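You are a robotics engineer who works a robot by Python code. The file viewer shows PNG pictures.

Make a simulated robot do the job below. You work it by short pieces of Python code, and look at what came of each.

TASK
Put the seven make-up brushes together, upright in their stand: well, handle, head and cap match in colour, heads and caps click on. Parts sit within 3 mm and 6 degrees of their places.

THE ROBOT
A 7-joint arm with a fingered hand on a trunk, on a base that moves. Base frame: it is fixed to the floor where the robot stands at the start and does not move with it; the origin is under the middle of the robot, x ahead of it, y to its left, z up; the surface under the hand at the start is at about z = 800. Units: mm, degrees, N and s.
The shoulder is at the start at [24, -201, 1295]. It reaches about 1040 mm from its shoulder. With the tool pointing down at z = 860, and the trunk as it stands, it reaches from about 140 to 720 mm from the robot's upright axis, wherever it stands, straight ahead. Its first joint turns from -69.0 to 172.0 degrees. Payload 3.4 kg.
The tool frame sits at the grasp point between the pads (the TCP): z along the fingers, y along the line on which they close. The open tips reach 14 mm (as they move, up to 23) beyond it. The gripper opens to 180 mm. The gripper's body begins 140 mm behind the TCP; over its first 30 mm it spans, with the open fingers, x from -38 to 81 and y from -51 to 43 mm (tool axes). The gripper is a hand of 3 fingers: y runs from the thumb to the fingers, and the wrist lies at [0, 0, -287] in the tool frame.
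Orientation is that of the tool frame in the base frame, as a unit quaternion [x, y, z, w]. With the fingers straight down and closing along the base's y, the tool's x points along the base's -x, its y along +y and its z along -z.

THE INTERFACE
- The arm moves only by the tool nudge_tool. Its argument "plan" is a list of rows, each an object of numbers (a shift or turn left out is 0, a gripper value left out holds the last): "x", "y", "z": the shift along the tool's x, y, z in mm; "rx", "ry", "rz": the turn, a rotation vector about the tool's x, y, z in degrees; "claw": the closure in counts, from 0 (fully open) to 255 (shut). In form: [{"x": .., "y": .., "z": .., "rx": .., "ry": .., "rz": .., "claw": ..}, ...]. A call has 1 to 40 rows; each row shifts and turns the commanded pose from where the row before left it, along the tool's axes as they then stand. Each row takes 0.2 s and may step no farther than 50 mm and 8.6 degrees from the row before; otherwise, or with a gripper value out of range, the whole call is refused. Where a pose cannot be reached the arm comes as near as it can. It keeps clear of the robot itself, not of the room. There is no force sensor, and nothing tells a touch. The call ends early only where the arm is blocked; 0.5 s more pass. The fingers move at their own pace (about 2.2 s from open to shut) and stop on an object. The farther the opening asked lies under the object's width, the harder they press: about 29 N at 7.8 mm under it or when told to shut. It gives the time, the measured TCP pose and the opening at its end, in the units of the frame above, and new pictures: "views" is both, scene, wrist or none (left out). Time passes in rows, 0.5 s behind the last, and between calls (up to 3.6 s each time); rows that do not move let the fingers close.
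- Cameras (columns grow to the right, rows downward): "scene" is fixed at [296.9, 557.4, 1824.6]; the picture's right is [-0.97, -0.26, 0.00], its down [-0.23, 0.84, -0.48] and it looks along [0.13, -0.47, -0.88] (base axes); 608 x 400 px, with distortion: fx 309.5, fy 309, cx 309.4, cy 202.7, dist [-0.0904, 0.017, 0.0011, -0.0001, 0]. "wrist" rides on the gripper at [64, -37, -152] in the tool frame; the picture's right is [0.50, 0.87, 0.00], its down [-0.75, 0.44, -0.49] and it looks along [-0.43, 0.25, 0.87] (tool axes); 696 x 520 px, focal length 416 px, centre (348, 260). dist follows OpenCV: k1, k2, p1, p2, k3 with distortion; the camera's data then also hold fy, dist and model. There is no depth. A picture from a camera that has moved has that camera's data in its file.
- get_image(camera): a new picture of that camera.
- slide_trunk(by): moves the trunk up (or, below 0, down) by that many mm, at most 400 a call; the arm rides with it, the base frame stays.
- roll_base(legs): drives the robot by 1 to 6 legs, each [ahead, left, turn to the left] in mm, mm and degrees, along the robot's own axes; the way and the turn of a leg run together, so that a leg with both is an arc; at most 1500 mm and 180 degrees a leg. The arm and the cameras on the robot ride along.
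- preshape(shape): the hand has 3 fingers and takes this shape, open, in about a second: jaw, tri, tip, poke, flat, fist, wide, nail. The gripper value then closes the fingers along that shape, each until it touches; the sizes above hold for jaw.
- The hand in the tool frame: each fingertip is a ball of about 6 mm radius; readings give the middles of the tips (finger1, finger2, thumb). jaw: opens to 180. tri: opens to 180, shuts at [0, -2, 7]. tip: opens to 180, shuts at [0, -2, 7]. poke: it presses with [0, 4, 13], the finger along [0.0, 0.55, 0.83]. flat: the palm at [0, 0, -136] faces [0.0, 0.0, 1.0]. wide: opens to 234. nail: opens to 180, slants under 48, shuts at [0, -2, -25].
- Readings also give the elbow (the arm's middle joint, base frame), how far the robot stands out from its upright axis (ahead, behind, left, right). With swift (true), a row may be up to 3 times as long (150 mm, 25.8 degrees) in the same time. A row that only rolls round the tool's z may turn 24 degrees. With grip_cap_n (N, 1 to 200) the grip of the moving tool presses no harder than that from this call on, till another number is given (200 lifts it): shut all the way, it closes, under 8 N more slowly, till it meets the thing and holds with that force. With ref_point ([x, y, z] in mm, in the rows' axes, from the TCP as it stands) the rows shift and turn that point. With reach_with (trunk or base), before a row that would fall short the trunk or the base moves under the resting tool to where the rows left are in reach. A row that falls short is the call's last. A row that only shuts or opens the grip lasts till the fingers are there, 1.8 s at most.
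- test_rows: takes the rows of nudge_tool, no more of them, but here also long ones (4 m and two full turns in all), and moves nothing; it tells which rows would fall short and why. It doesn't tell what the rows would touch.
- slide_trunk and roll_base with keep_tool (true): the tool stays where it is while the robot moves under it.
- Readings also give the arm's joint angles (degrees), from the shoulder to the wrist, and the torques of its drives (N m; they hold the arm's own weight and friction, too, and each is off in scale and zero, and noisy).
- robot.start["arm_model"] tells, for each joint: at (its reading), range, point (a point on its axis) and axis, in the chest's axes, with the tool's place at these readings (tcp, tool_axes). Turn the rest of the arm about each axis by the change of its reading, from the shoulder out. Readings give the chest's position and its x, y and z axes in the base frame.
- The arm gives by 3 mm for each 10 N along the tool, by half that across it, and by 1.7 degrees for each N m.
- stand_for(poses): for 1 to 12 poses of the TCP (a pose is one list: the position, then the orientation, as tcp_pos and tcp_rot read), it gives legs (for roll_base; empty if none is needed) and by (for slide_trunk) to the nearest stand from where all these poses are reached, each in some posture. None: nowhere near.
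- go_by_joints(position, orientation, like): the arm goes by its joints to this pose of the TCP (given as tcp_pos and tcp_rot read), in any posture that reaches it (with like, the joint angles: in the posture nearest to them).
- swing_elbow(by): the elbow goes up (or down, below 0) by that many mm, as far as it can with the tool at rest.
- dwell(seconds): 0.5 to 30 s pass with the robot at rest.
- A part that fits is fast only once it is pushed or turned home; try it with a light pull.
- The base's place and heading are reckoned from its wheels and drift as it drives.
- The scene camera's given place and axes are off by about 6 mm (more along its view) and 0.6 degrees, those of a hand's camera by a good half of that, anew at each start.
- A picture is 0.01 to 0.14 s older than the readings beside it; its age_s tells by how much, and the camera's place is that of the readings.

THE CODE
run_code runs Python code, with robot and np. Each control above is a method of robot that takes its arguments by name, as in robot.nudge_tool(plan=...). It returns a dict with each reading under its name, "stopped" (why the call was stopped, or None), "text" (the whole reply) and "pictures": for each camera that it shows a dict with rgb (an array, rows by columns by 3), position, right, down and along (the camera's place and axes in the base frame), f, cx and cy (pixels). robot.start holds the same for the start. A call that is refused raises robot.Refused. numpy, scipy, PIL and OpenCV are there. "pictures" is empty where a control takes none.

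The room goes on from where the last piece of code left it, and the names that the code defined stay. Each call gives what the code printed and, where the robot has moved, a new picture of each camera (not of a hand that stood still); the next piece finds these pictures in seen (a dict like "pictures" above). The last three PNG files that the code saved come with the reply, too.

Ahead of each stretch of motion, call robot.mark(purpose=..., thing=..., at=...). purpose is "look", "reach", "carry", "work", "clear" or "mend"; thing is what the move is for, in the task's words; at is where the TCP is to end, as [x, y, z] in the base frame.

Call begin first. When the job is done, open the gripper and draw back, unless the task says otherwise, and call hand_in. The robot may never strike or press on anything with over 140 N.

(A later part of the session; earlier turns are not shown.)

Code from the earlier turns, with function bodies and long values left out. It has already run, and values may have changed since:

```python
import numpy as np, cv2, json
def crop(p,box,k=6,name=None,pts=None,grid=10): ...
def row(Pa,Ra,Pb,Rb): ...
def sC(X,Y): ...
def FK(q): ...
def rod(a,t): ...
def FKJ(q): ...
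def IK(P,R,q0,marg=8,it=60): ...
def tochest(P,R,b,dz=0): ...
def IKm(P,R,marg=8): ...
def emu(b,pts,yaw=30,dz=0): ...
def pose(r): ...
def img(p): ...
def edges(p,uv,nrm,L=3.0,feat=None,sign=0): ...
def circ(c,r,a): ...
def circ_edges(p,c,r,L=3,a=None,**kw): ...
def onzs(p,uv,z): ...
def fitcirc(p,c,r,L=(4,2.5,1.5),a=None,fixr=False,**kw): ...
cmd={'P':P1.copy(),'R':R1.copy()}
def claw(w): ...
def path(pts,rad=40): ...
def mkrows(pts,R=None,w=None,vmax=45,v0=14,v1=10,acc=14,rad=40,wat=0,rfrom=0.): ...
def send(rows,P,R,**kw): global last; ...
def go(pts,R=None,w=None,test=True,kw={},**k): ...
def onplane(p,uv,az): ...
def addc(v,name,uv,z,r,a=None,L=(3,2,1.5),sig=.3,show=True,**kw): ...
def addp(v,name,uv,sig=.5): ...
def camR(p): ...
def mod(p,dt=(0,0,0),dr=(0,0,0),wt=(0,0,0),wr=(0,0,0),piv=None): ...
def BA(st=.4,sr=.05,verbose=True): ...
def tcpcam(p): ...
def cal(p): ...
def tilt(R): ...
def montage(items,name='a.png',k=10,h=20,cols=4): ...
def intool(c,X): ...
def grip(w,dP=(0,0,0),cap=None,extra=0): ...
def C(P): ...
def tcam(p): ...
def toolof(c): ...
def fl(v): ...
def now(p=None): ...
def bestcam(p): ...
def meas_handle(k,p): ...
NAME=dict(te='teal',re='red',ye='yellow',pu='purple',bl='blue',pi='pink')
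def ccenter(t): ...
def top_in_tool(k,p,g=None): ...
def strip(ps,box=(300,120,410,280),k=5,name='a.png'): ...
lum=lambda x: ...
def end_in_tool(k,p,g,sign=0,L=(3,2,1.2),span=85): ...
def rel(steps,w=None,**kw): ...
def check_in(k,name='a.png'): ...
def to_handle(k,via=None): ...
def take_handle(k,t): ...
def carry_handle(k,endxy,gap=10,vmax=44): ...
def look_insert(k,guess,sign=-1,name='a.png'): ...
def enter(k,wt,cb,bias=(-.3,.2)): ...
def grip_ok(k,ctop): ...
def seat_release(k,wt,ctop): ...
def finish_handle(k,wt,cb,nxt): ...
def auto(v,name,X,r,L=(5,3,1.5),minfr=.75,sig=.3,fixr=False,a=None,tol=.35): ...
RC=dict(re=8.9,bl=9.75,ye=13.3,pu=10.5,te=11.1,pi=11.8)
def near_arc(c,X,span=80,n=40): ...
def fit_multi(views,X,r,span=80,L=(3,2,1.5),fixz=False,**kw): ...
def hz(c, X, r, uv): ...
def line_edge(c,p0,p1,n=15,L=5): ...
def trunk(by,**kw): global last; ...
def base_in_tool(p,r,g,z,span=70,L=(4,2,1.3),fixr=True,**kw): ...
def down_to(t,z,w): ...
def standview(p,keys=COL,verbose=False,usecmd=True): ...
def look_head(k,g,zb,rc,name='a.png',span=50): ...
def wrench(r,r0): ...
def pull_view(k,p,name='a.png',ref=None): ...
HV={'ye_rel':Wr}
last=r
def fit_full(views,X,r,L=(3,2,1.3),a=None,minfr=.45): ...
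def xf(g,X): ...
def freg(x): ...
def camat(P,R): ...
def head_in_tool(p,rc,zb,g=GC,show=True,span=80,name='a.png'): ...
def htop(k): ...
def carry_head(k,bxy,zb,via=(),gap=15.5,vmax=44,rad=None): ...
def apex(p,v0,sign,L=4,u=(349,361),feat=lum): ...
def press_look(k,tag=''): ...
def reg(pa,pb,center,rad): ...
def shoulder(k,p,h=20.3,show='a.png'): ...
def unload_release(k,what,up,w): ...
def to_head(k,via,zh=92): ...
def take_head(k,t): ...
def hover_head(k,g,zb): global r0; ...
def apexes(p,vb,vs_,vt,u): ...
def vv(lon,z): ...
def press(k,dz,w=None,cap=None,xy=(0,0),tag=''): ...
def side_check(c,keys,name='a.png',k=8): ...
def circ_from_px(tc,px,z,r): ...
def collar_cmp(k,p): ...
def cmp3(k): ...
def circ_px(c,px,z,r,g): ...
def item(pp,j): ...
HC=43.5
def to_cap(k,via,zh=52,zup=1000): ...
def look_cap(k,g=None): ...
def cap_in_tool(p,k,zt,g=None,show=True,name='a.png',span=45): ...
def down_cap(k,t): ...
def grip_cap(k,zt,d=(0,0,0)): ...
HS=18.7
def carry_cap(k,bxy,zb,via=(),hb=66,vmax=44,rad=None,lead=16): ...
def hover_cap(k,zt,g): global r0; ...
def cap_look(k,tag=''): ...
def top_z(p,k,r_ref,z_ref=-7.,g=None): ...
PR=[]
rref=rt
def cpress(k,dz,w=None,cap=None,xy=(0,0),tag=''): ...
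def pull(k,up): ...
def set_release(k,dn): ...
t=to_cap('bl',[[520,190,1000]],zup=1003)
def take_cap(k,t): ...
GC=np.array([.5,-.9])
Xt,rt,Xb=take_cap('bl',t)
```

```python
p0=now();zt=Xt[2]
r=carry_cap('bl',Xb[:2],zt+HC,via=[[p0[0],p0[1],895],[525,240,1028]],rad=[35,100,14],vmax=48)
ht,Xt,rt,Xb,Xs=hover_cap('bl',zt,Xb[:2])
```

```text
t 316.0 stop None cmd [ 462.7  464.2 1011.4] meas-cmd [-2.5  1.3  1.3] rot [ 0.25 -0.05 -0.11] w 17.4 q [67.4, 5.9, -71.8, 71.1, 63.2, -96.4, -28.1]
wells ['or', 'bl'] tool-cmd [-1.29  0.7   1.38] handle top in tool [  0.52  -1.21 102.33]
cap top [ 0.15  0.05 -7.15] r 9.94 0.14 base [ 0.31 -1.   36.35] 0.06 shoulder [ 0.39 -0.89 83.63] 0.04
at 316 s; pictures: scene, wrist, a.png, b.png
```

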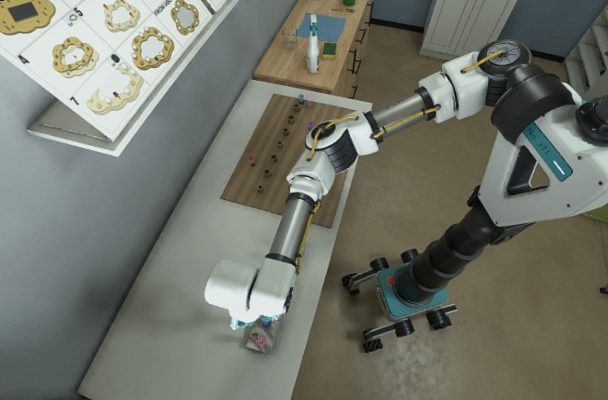

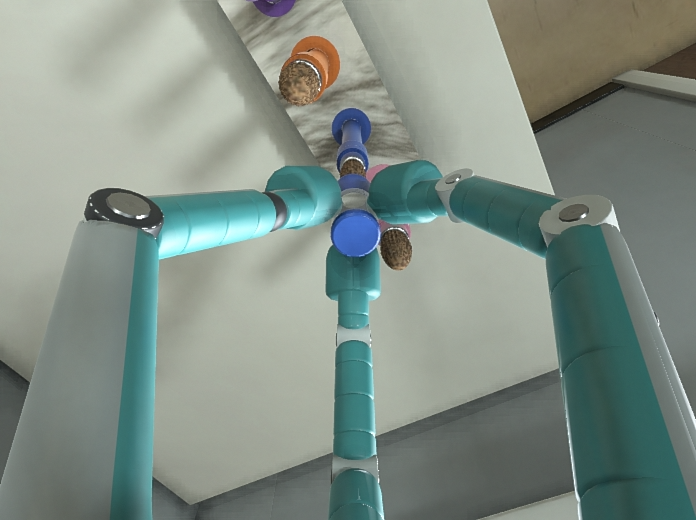

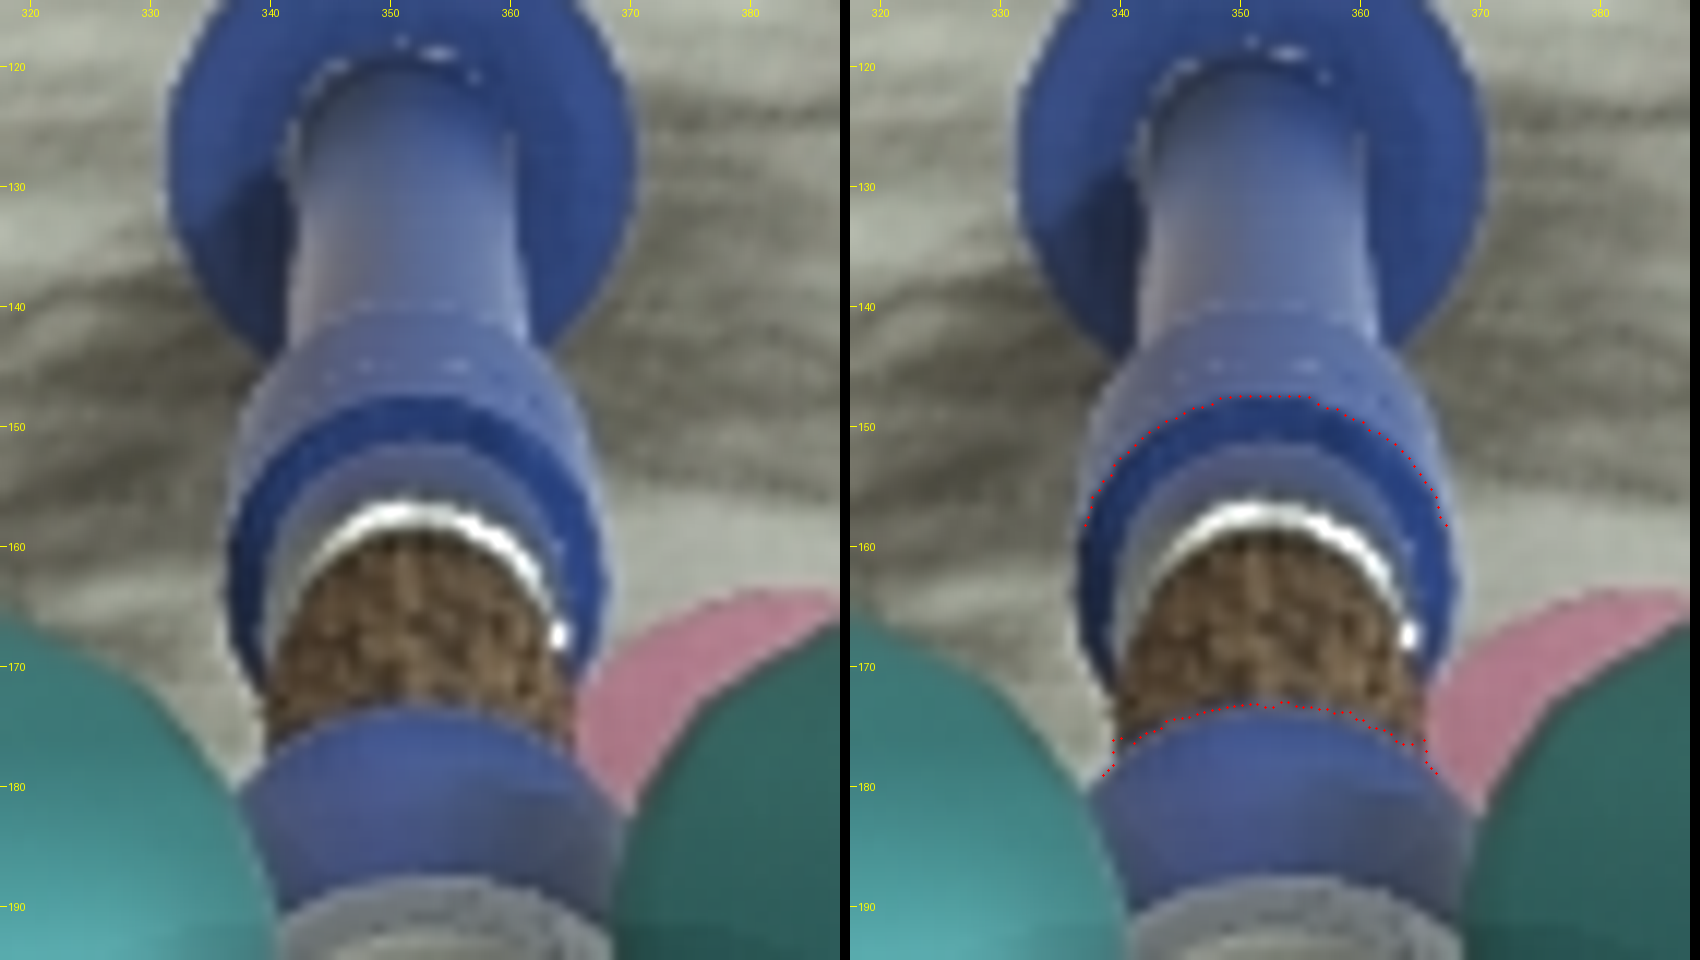

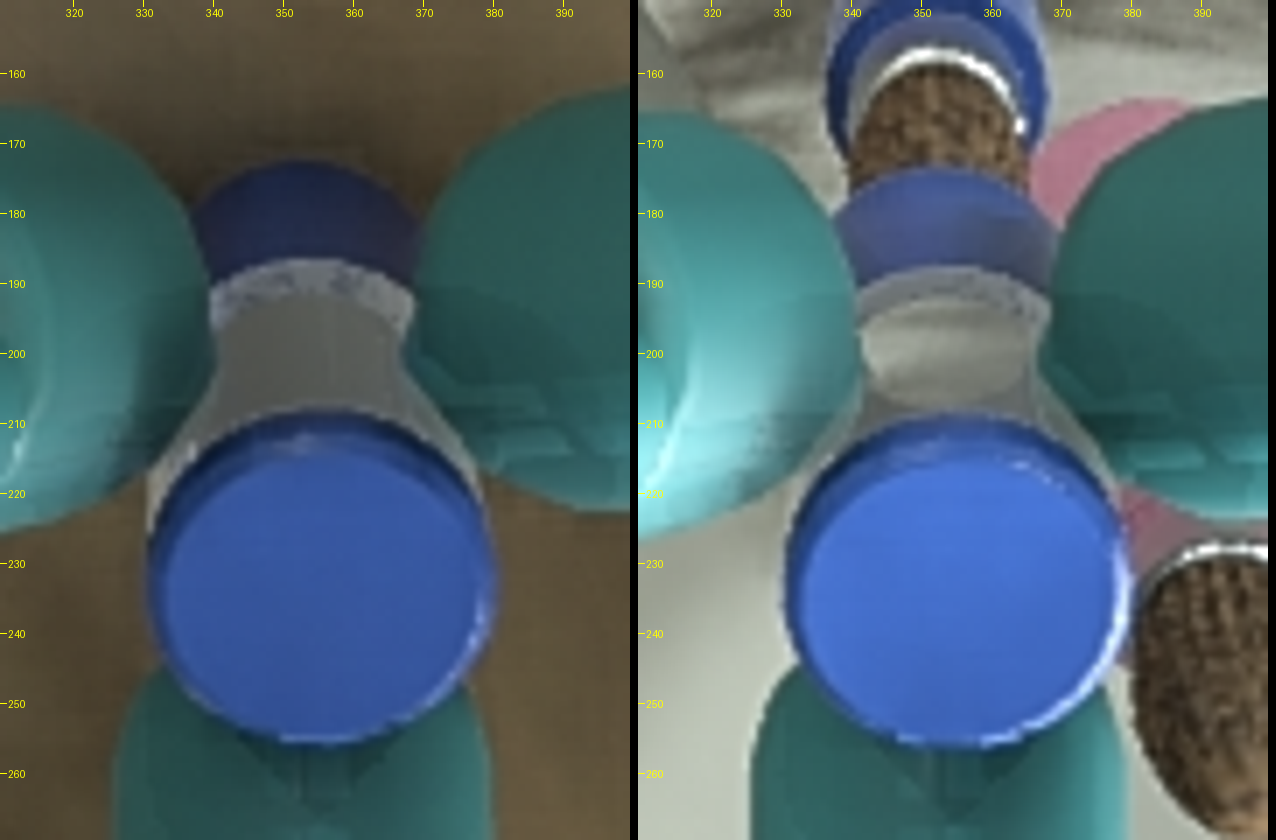

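```python
def lower_cap(k,ht,Xb,Xs,rt,gap=5.):
    global PR,rref
    PR=[];rref=rt
    robot.mark(purpose='work',thing=NAME[k]+' cap',at=fl(htop(k)+[0,0,HS+36.5]))
    d=(Xs[:2]+ht[:2])/2-Xb[:2];L=Xs[2]-Xb[2]-gap;print('correction',d.round(2),'down',round(L,1));assert np.abs(d).max()<2.5
    s=np.array([5,8,8,7,5,4,3,2.5]);s=s*L/s.sum()
    r=rel([(d[0],d[1],s[0])]+[(0,0,z) for z in s[1:]])
    p,ht=cap_look(k,'lowered');Xt=top_z(p,k,rref);print('gap by size',round(ht[2]-HS-Xt[2]-HC,1))
    strip([HV[k+'_ch'],p],(310,125,400,275),6);return p,ht
p,ht=lower_cap('bl',ht,Xb,Xs,rt)
```

```text
correction [ 0.15 -0.06] down 42.3
t 318.1 stop None cmd [462.6 464.1 969.1] meas-cmd [-0.8  1.1  2.5] rot [ 0.25 -0.05 -0.11] w 16.5 q [64.7, 5.0, -73.4, 67.8, 61.1, -92.5, -29.8]
lowered shoulder in tool [ 0.74 -0.8  41.17] give [-0.85  0.81  1.2 ] F [ 0.5 -1.   0.6] w 16.5 tips (array([-0.2,  0. ]), np.float64(13.2)) 2
cap top by size [ 0.4  -0.42 -7.6 ] r at ref 9.98 0.23
gap by size 5.3
at 318 s; pictures: scene, wrist, a.png
```

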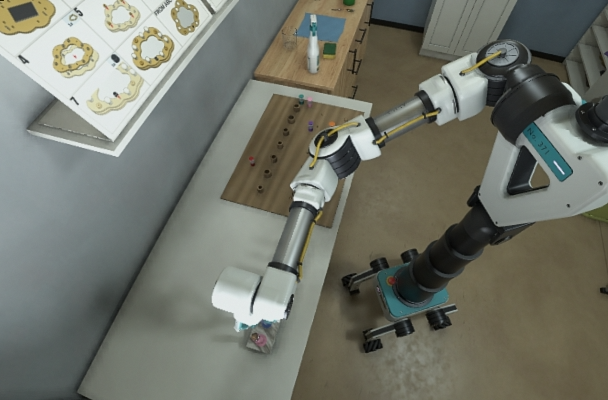

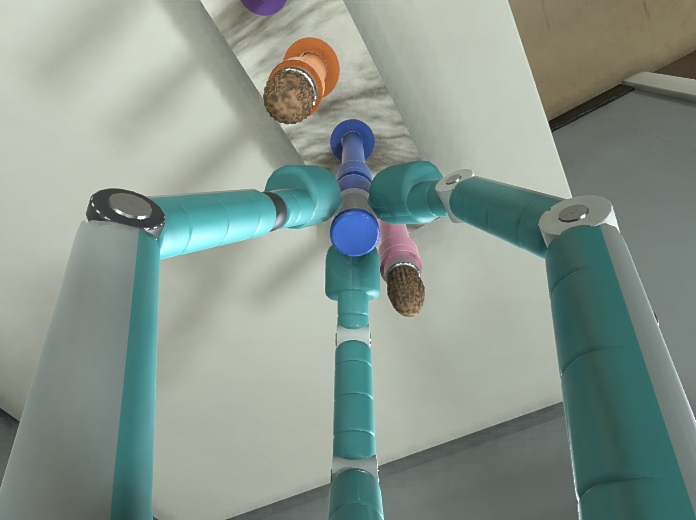

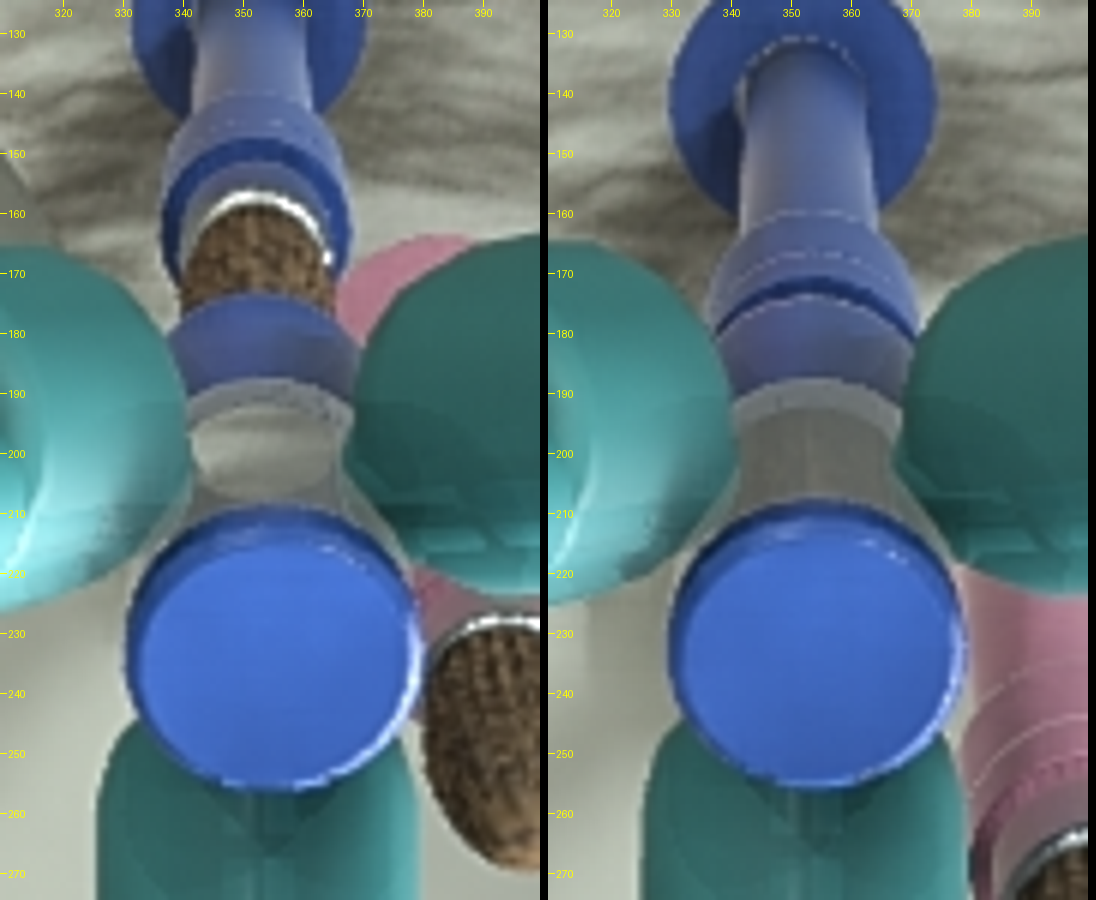

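```python
p,ht=cpress('bl',16,w=6.5,cap=22,xy=(.4,0),tag='press')
```

```text
t 320.2 stop None cmd [462.2 463.9 953.1] meas-cmd [-2.1  3.9 10.4] rot [ 0.42 -0.25  0.  ] w 18.3 q [64.2, 4.5, -73.7, 66.5, 60.5, -91.2, -30.3]
press shoulder in tool [ 0.75 -2.71 33.6 ] give [-1.52  2.24  9.65] F [ 0.4 -1.6 14.5] w 18.3 tips (array([-1.2,  0.9]), np.float64(12.4)) 2
cap top by size [-0.83  1.05 -9.01] r at ref 10.08 0.19
gap by size -0.9
at 320 s; pictures: scene, wrist, a.png
```

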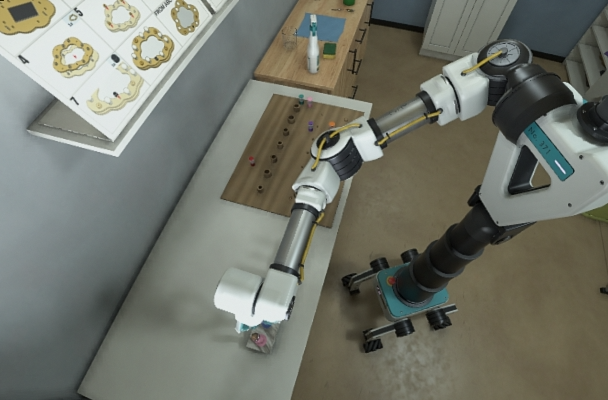

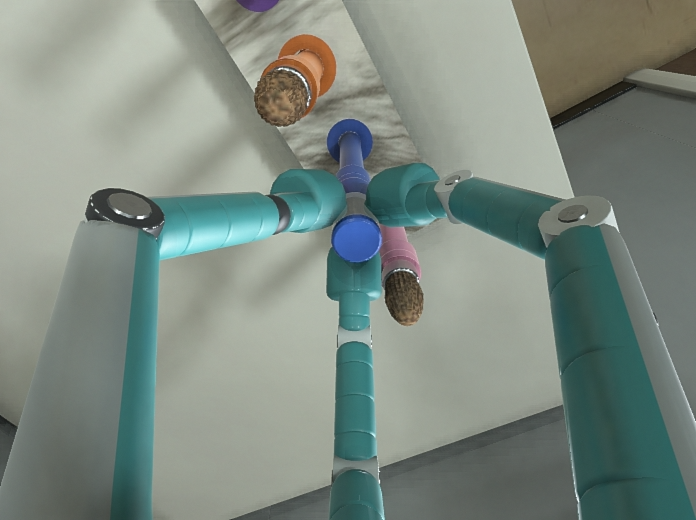

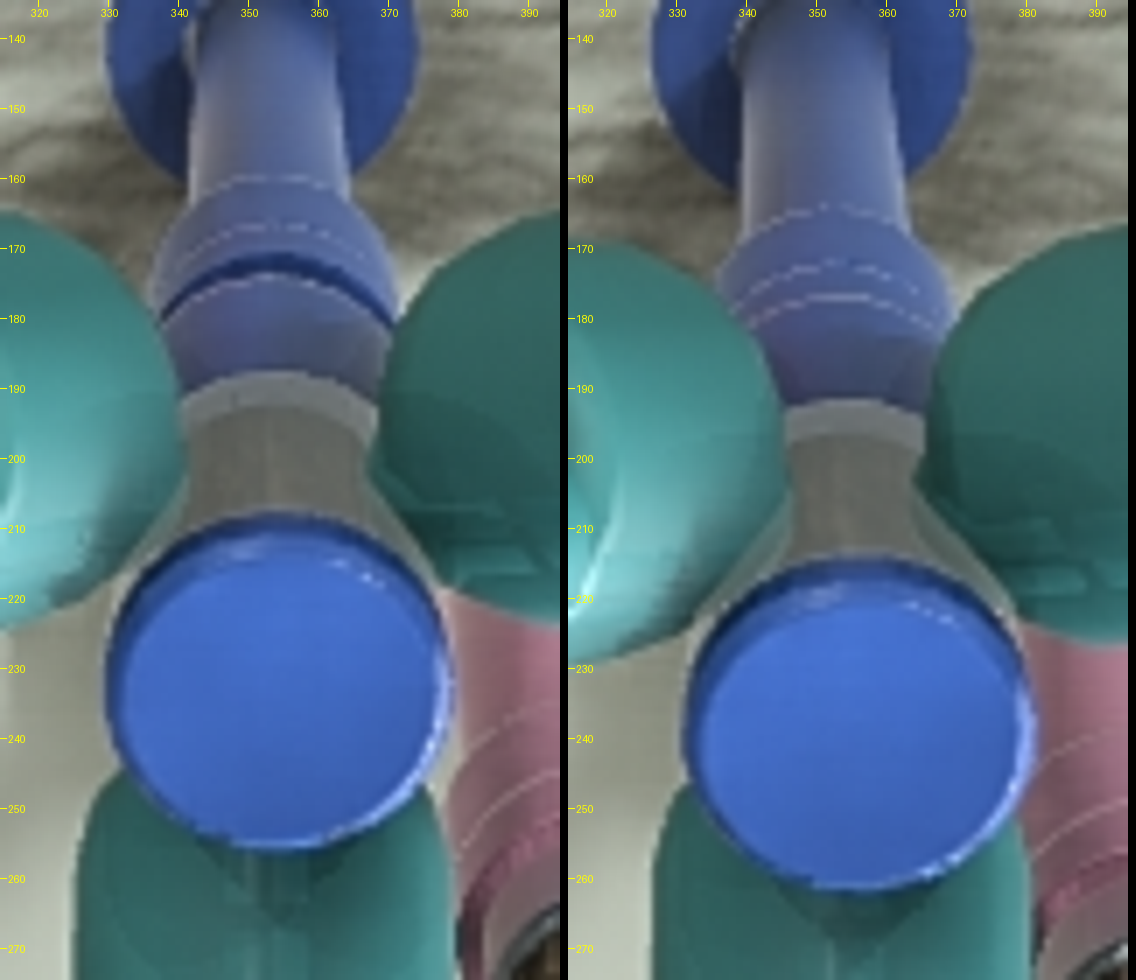

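```python
p,ht=pull('bl',13.5)
```

```text
t 321.6 stop None cmd [462.2 463.9 966.6] meas-cmd [-2.5  0.5  1.6] rot [ 0.14 -0.08 -0.11] w 17.6 q [64.3, 5.1, -73.3, 67.9, 60.8, -92.3, -29.7]
pull shoulder in tool [-0.16 -0.8  38.24] give [-1.27  0.51  0.76] F [ 0.7  0.6 -0.6] w 17.6 tips (array([-1.1,  0.6]), np.float64(12.1)) 2
cap top by size [-0.53  0.31 -8.14] r at ref 10.02 0.21
cap is up by 2.9
at 322 s; pictures: scene, wrist, a.png
```

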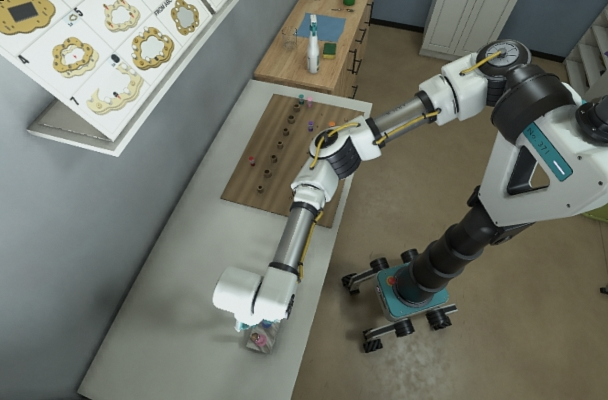

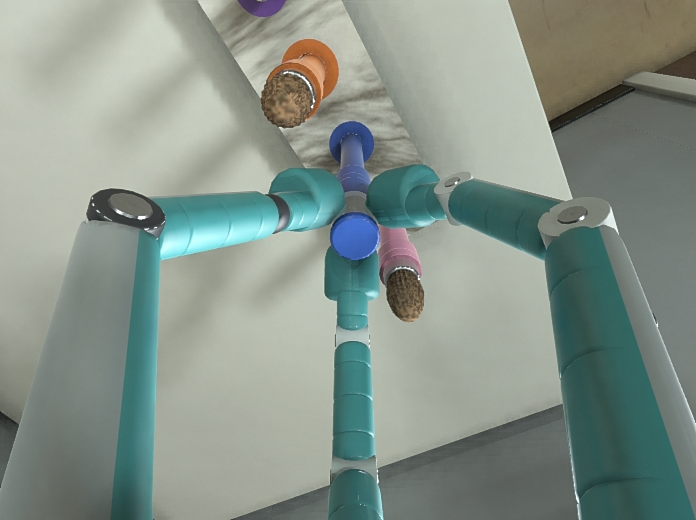

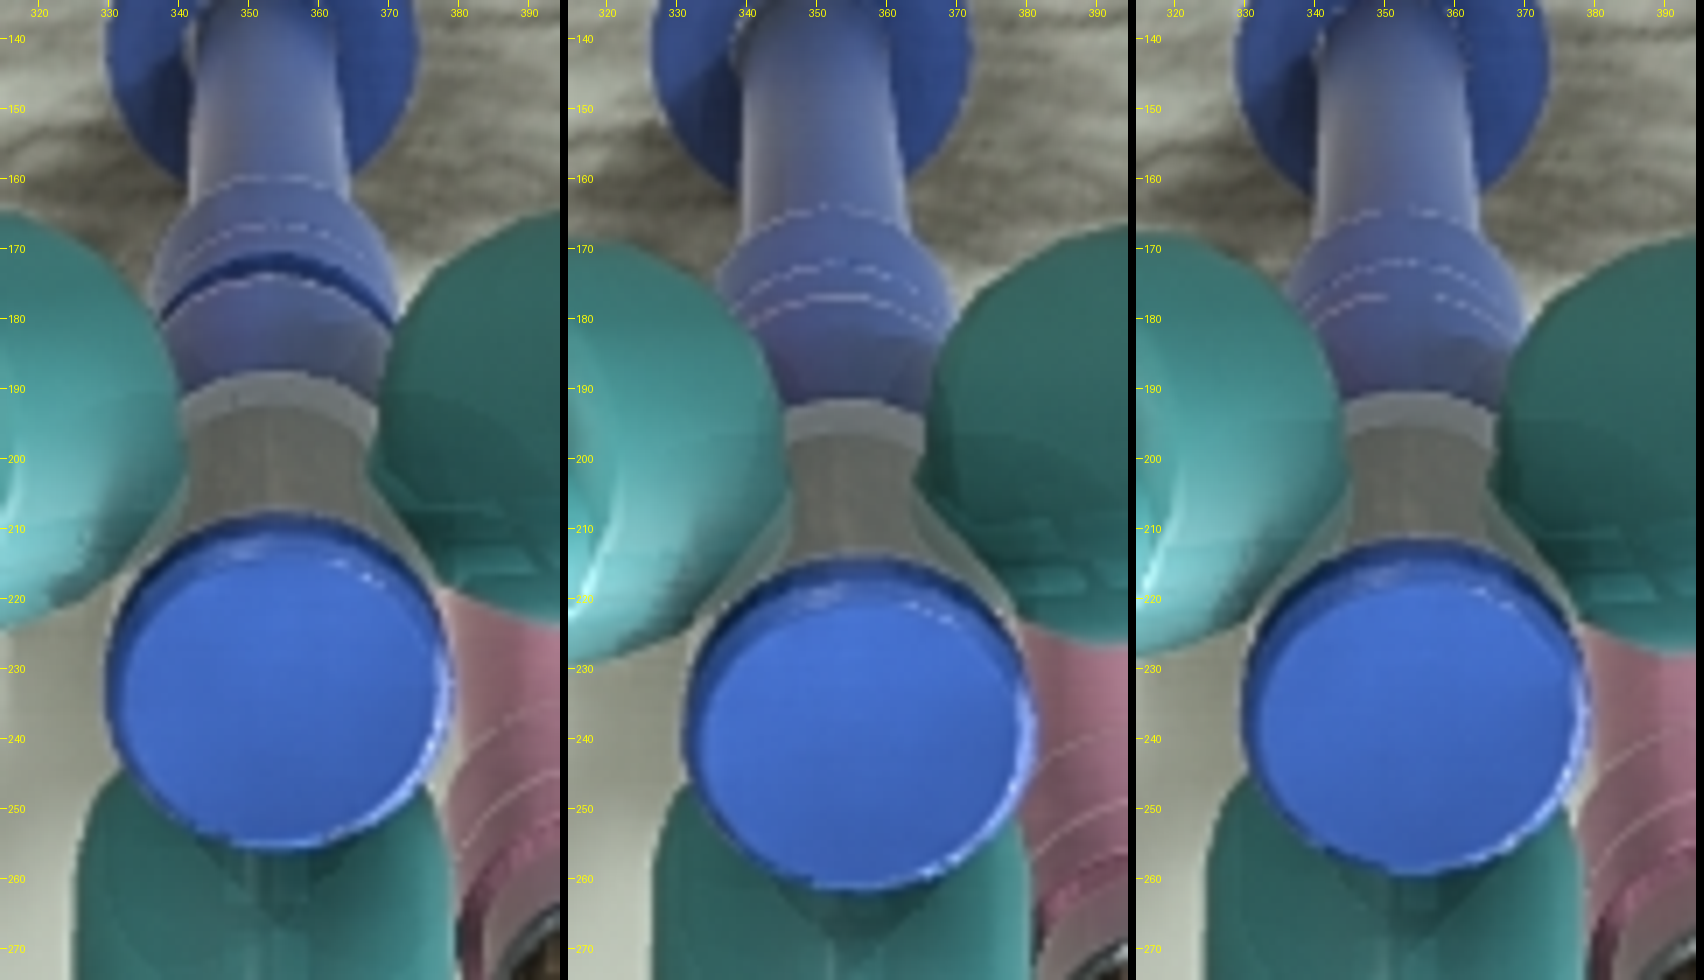

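```python
p=set_release('bl',5.5)
```

```text
t 323.3 stop None cmd [462.2 463.9 961.1] meas-cmd [-3.   1.9  1.9] rot [ 0.14 -0.08 -0.11] w 32.5 q [64.0, 4.8, -73.5, 67.3, 60.6, -91.9, -29.9]
released shoulder in tool [-0.68 -1.48 32.97] give [-2.04  0.84  0.99] F [ 0.5  0.2 -0.5] w 32.5 tips (array([-0.6,  0.2]), np.float64(21.5)) 2
cap top by size [  0.02  -1.92 -11.65] r at ref 10.27 0.13
cap top above its place by size 1.1 xy off [ 0.7 -0.4]
at 323 s; pictures: scene, wrist, a.png
```

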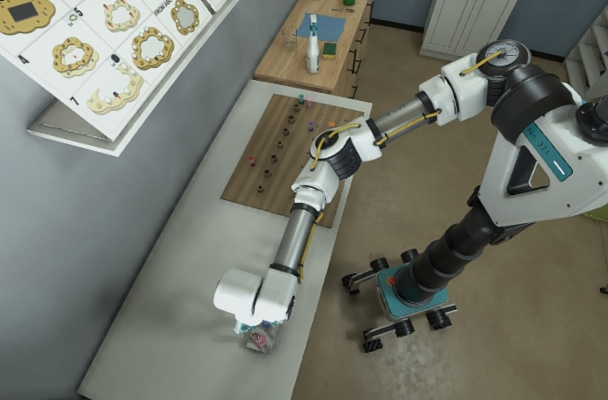

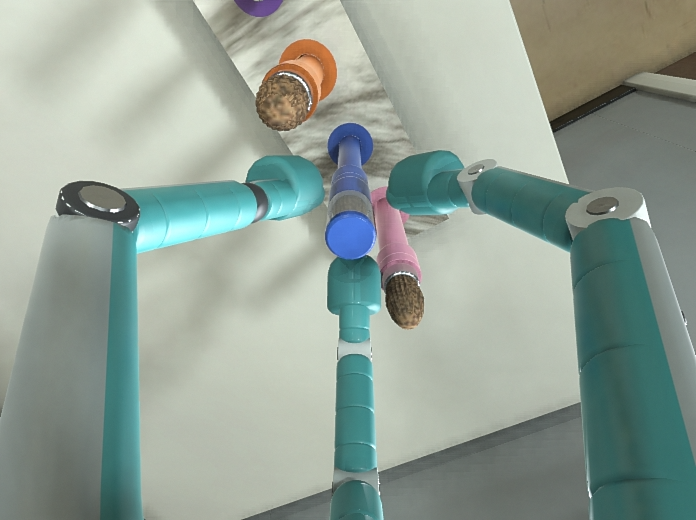

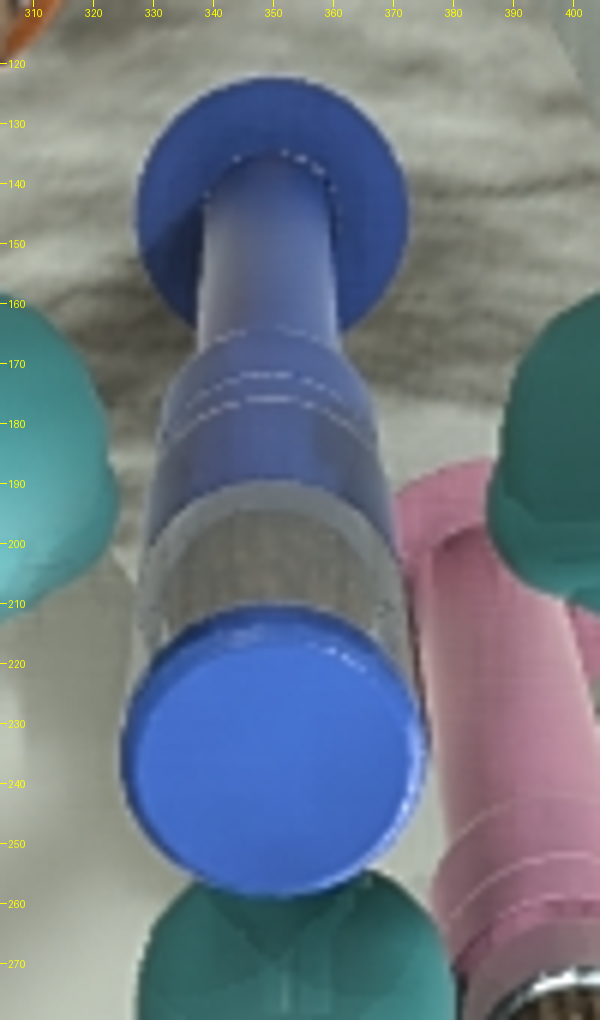

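```python
k='re';t=to_cap('re',[[545,290,1000]],zup=1003);print(last.get('elbow'))
```

```text
t 327.4 stop None cmd [ 717.1 -101.7  902.7] meas-cmd [-2.5  0.3  1.8] rot [0.22 0.06 0.  ] w 36.4 q [52.6, 55.5, -62.3, 64.4, 73.2, -77.3, -82.4]
re top [ 716.9 -100.7  852.1] r 9.11 0.1 base [ 717.3 -100.2  808.6] 8.98 0.04 model 8.9 in tool [-0.59  0.13 51.28] [-1.17  0.23 94.78]
[372.8, -223.1, 1281.5]
at 327 s; pictures: scene, wrist, a.png
```

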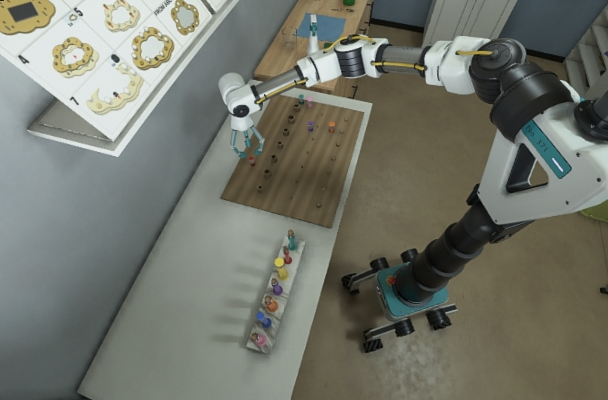

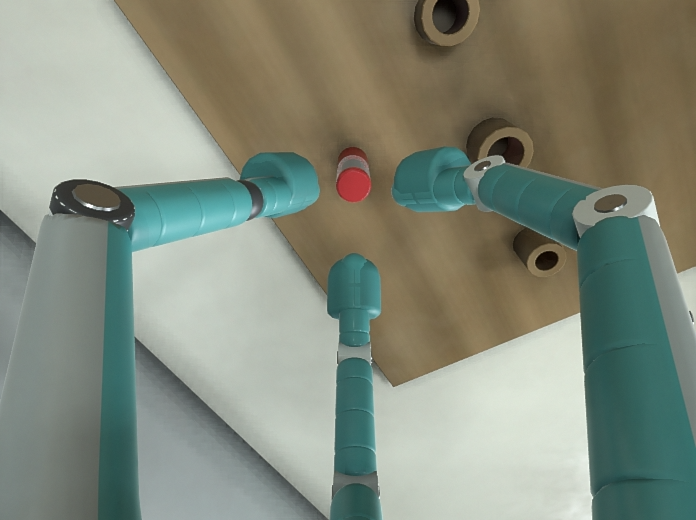

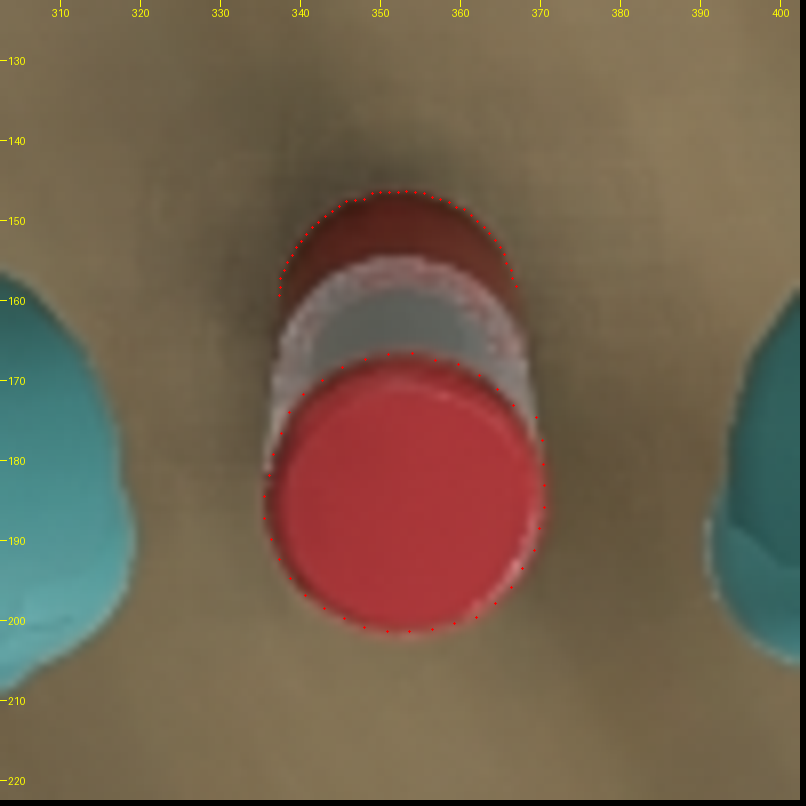

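```python
Xt,rt,Xb=take_cap('re',t)
```

```text
t 329.8 stop None cmd [ 717.5 -100.3  844.4] meas-cmd [-1.5  0.7  1.5] rot [ 0.03 -0.11  0.  ] w 30.6 q [50.2, 50.0, -62.8, 55.2, 72.0, -72.0, -86.1]
z by camera -6.6 by reading -7.0
cap top [ 0.5  -0.99 -6.9 ] r 9.14 0.21 base [ 0.19 -0.88 36.6 ] 0.09
offset [-0.16 -0.03  0.  ]
t 331.0 stop None cmd [ 717.5 -100.3  844.4] meas-cmd [-1.6  0.8  1.5] rot [ 0.03 -0.11  0.  ] w 16.2 q [50.2, 50.0, -62.8, 55.2, 72.1, -72.0, -86.1]
tips [[12.7, 5.7, 7.8], [-11.2, 7.5, 7.2], [0.3, -12.2, 6.4]]
(array([0.3, 1. ]), np.float64(13.2))
cap top [ 1.13 -0.09 -6.9 ] r 9.32 0.18 base [ 1.03 -0.27 36.6 ] 0.05
at 331 s; pictures: scene, wrist, a.png
```

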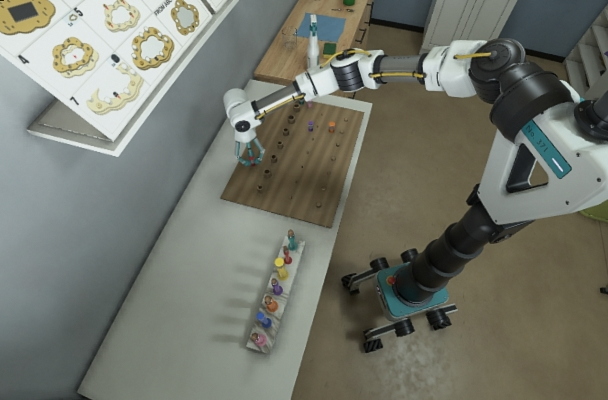

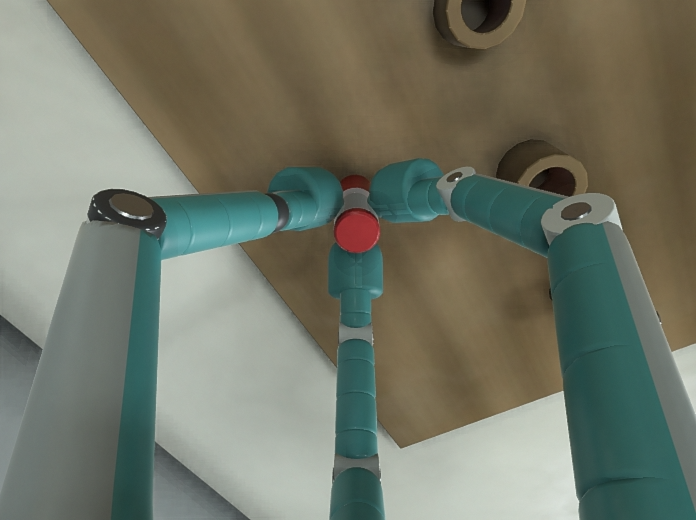

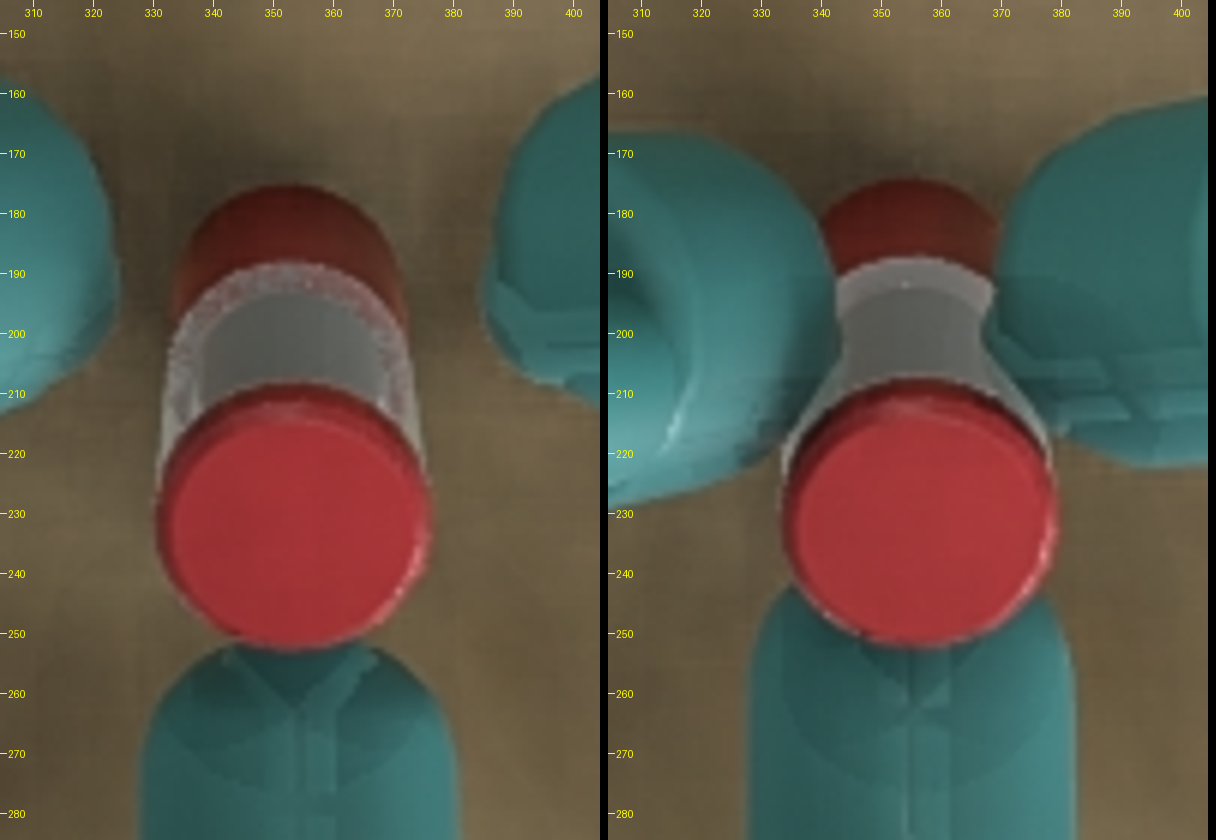

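```python
p0=now();zt=Xt[2]
r=carry_cap('re',Xb[:2],zt+HC,via=[[p0[0],p0[1],895],[535,150,1028]],rad=[35,70,14],vmax=48)
ht,Xt,rt,Xb,Xs=hover_cap('re',zt,Xb[:2])
```

```text
t 335.4 stop None cmd [ 458.2  255.4 1011.6] meas-cmd [-2.3  1.2  0.9] rot [ 0.03 -0.11  0.  ] w 16.2 q [58.0, 37.3, -67.6, 110.7, 66.6, -100.0, -21.8]
wells ['te', 're', 'or'] tool-cmd [-2.44 -0.01  0.17] handle top in tool [ -0.29  -0.33 101.37]
cap top [ 0.66  0.29 -6.9 ] r 9.35 0.18 base [ 0.79 -0.54 36.6 ] 0.27 shoulder [-0.6  -0.11 82.67] 0.04
at 335 s; pictures: scene, wrist, a.png, b.png
```

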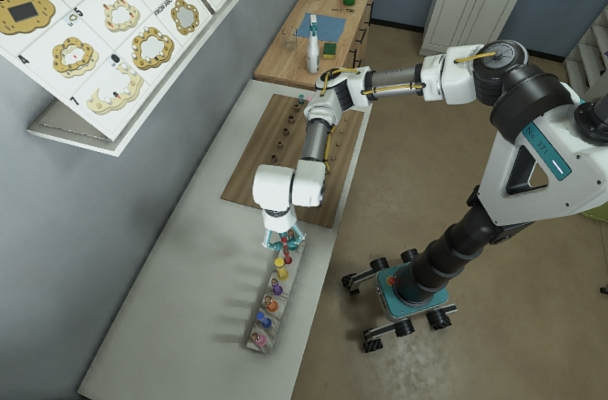

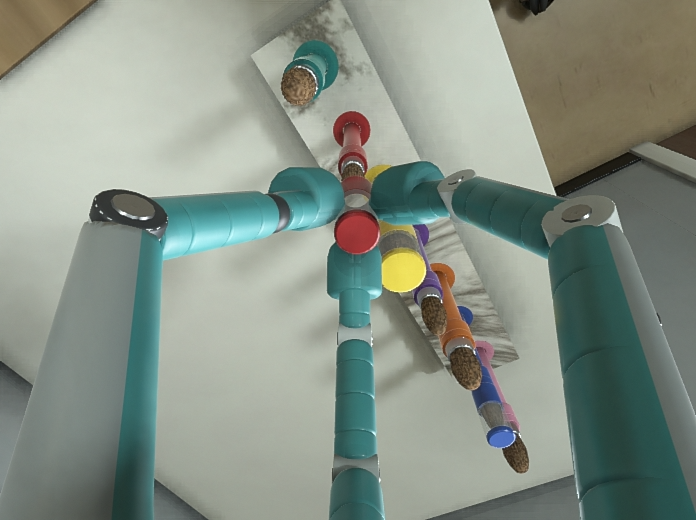

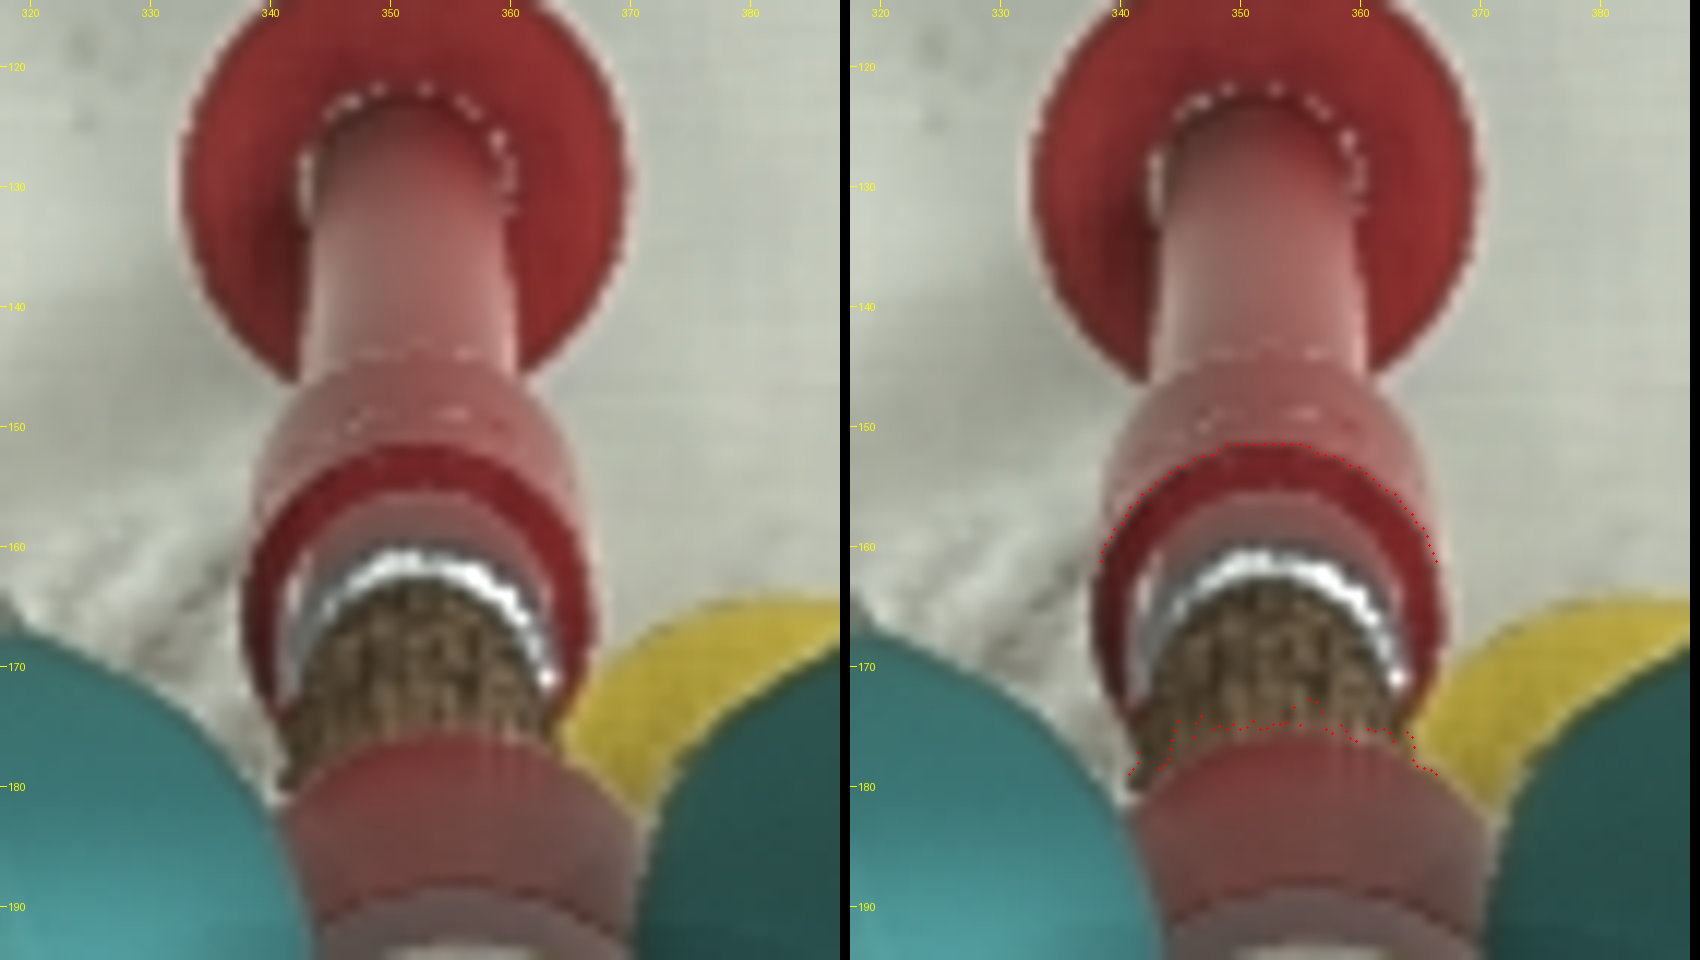

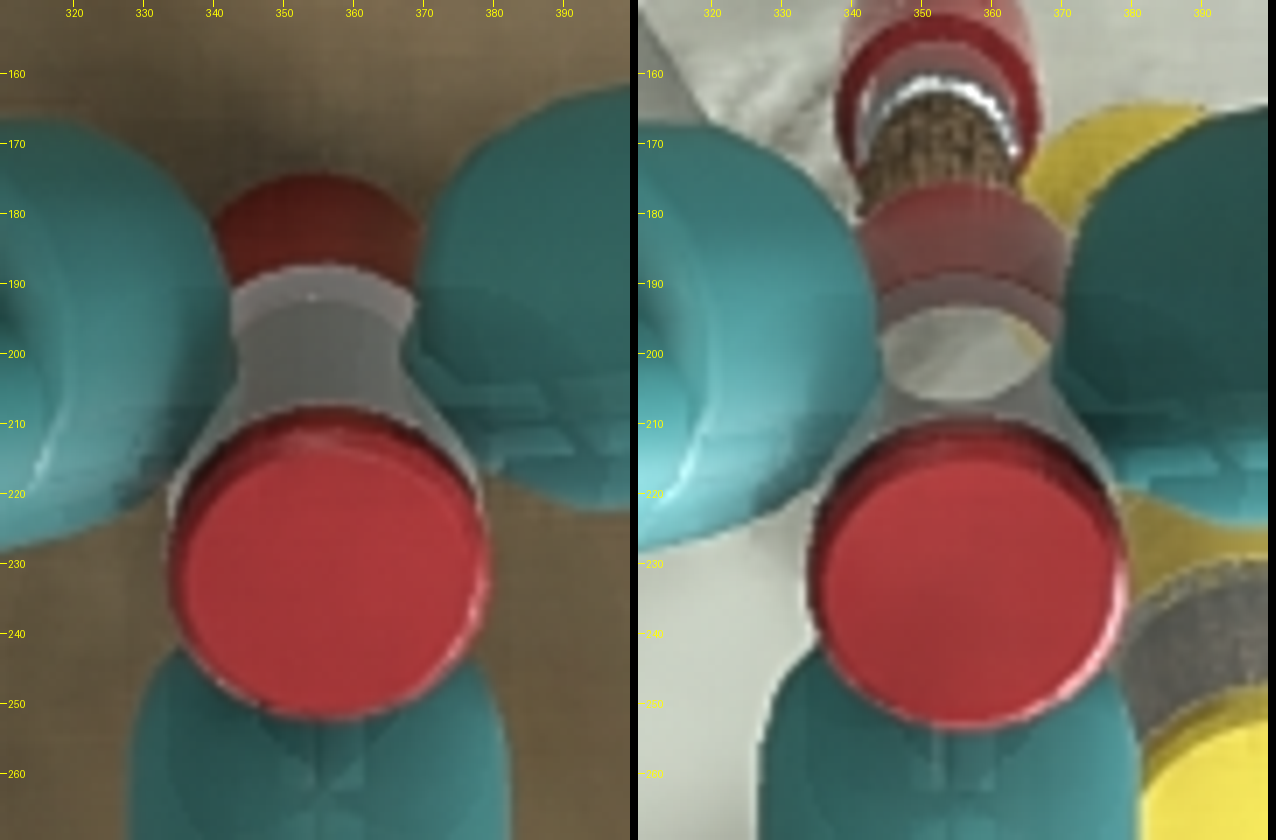

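```python
tc=tcam(HV['re_ch'])
b,e=circ_from_px(tc,[(341.5,182),(345,178.3),(350,175.7),(355.5,175),(361,176),(366,178.7),(370.5,182.8)],Xb[2],RC['re']-.2);print(b,e)
Xb=np.r_[b,Xb[2]]
p,ht=lower_cap('re',ht,Xb,Xs,rt)
```

```text
[0.66160293 0.46570041] 0.19285977313972857
correction [-1.11 -0.69] down 41.1
t 337.3 stop None cmd [459.5 255.3 970.5] meas-cmd [-2.5  0.9  2.3] rot [0.11 0.03 0.  ] w 17.1 q [55.2, 36.7, -69.6, 107.8, 63.0, -96.2, -23.5]
lowered shoulder in tool [ 1.57  0.36 42.54] give [-1.7   0.55  1.11] F [ 0.9 -1.1  0.1] w 17.1 tips (array([-0.1,  0.8]), np.float64(13.0)) 5
cap top by size [ 0.86  0.54 -7.13] r at ref 9.36 0.16
gap by size 6.2
at 337 s; pictures: scene, wrist, a.png
```

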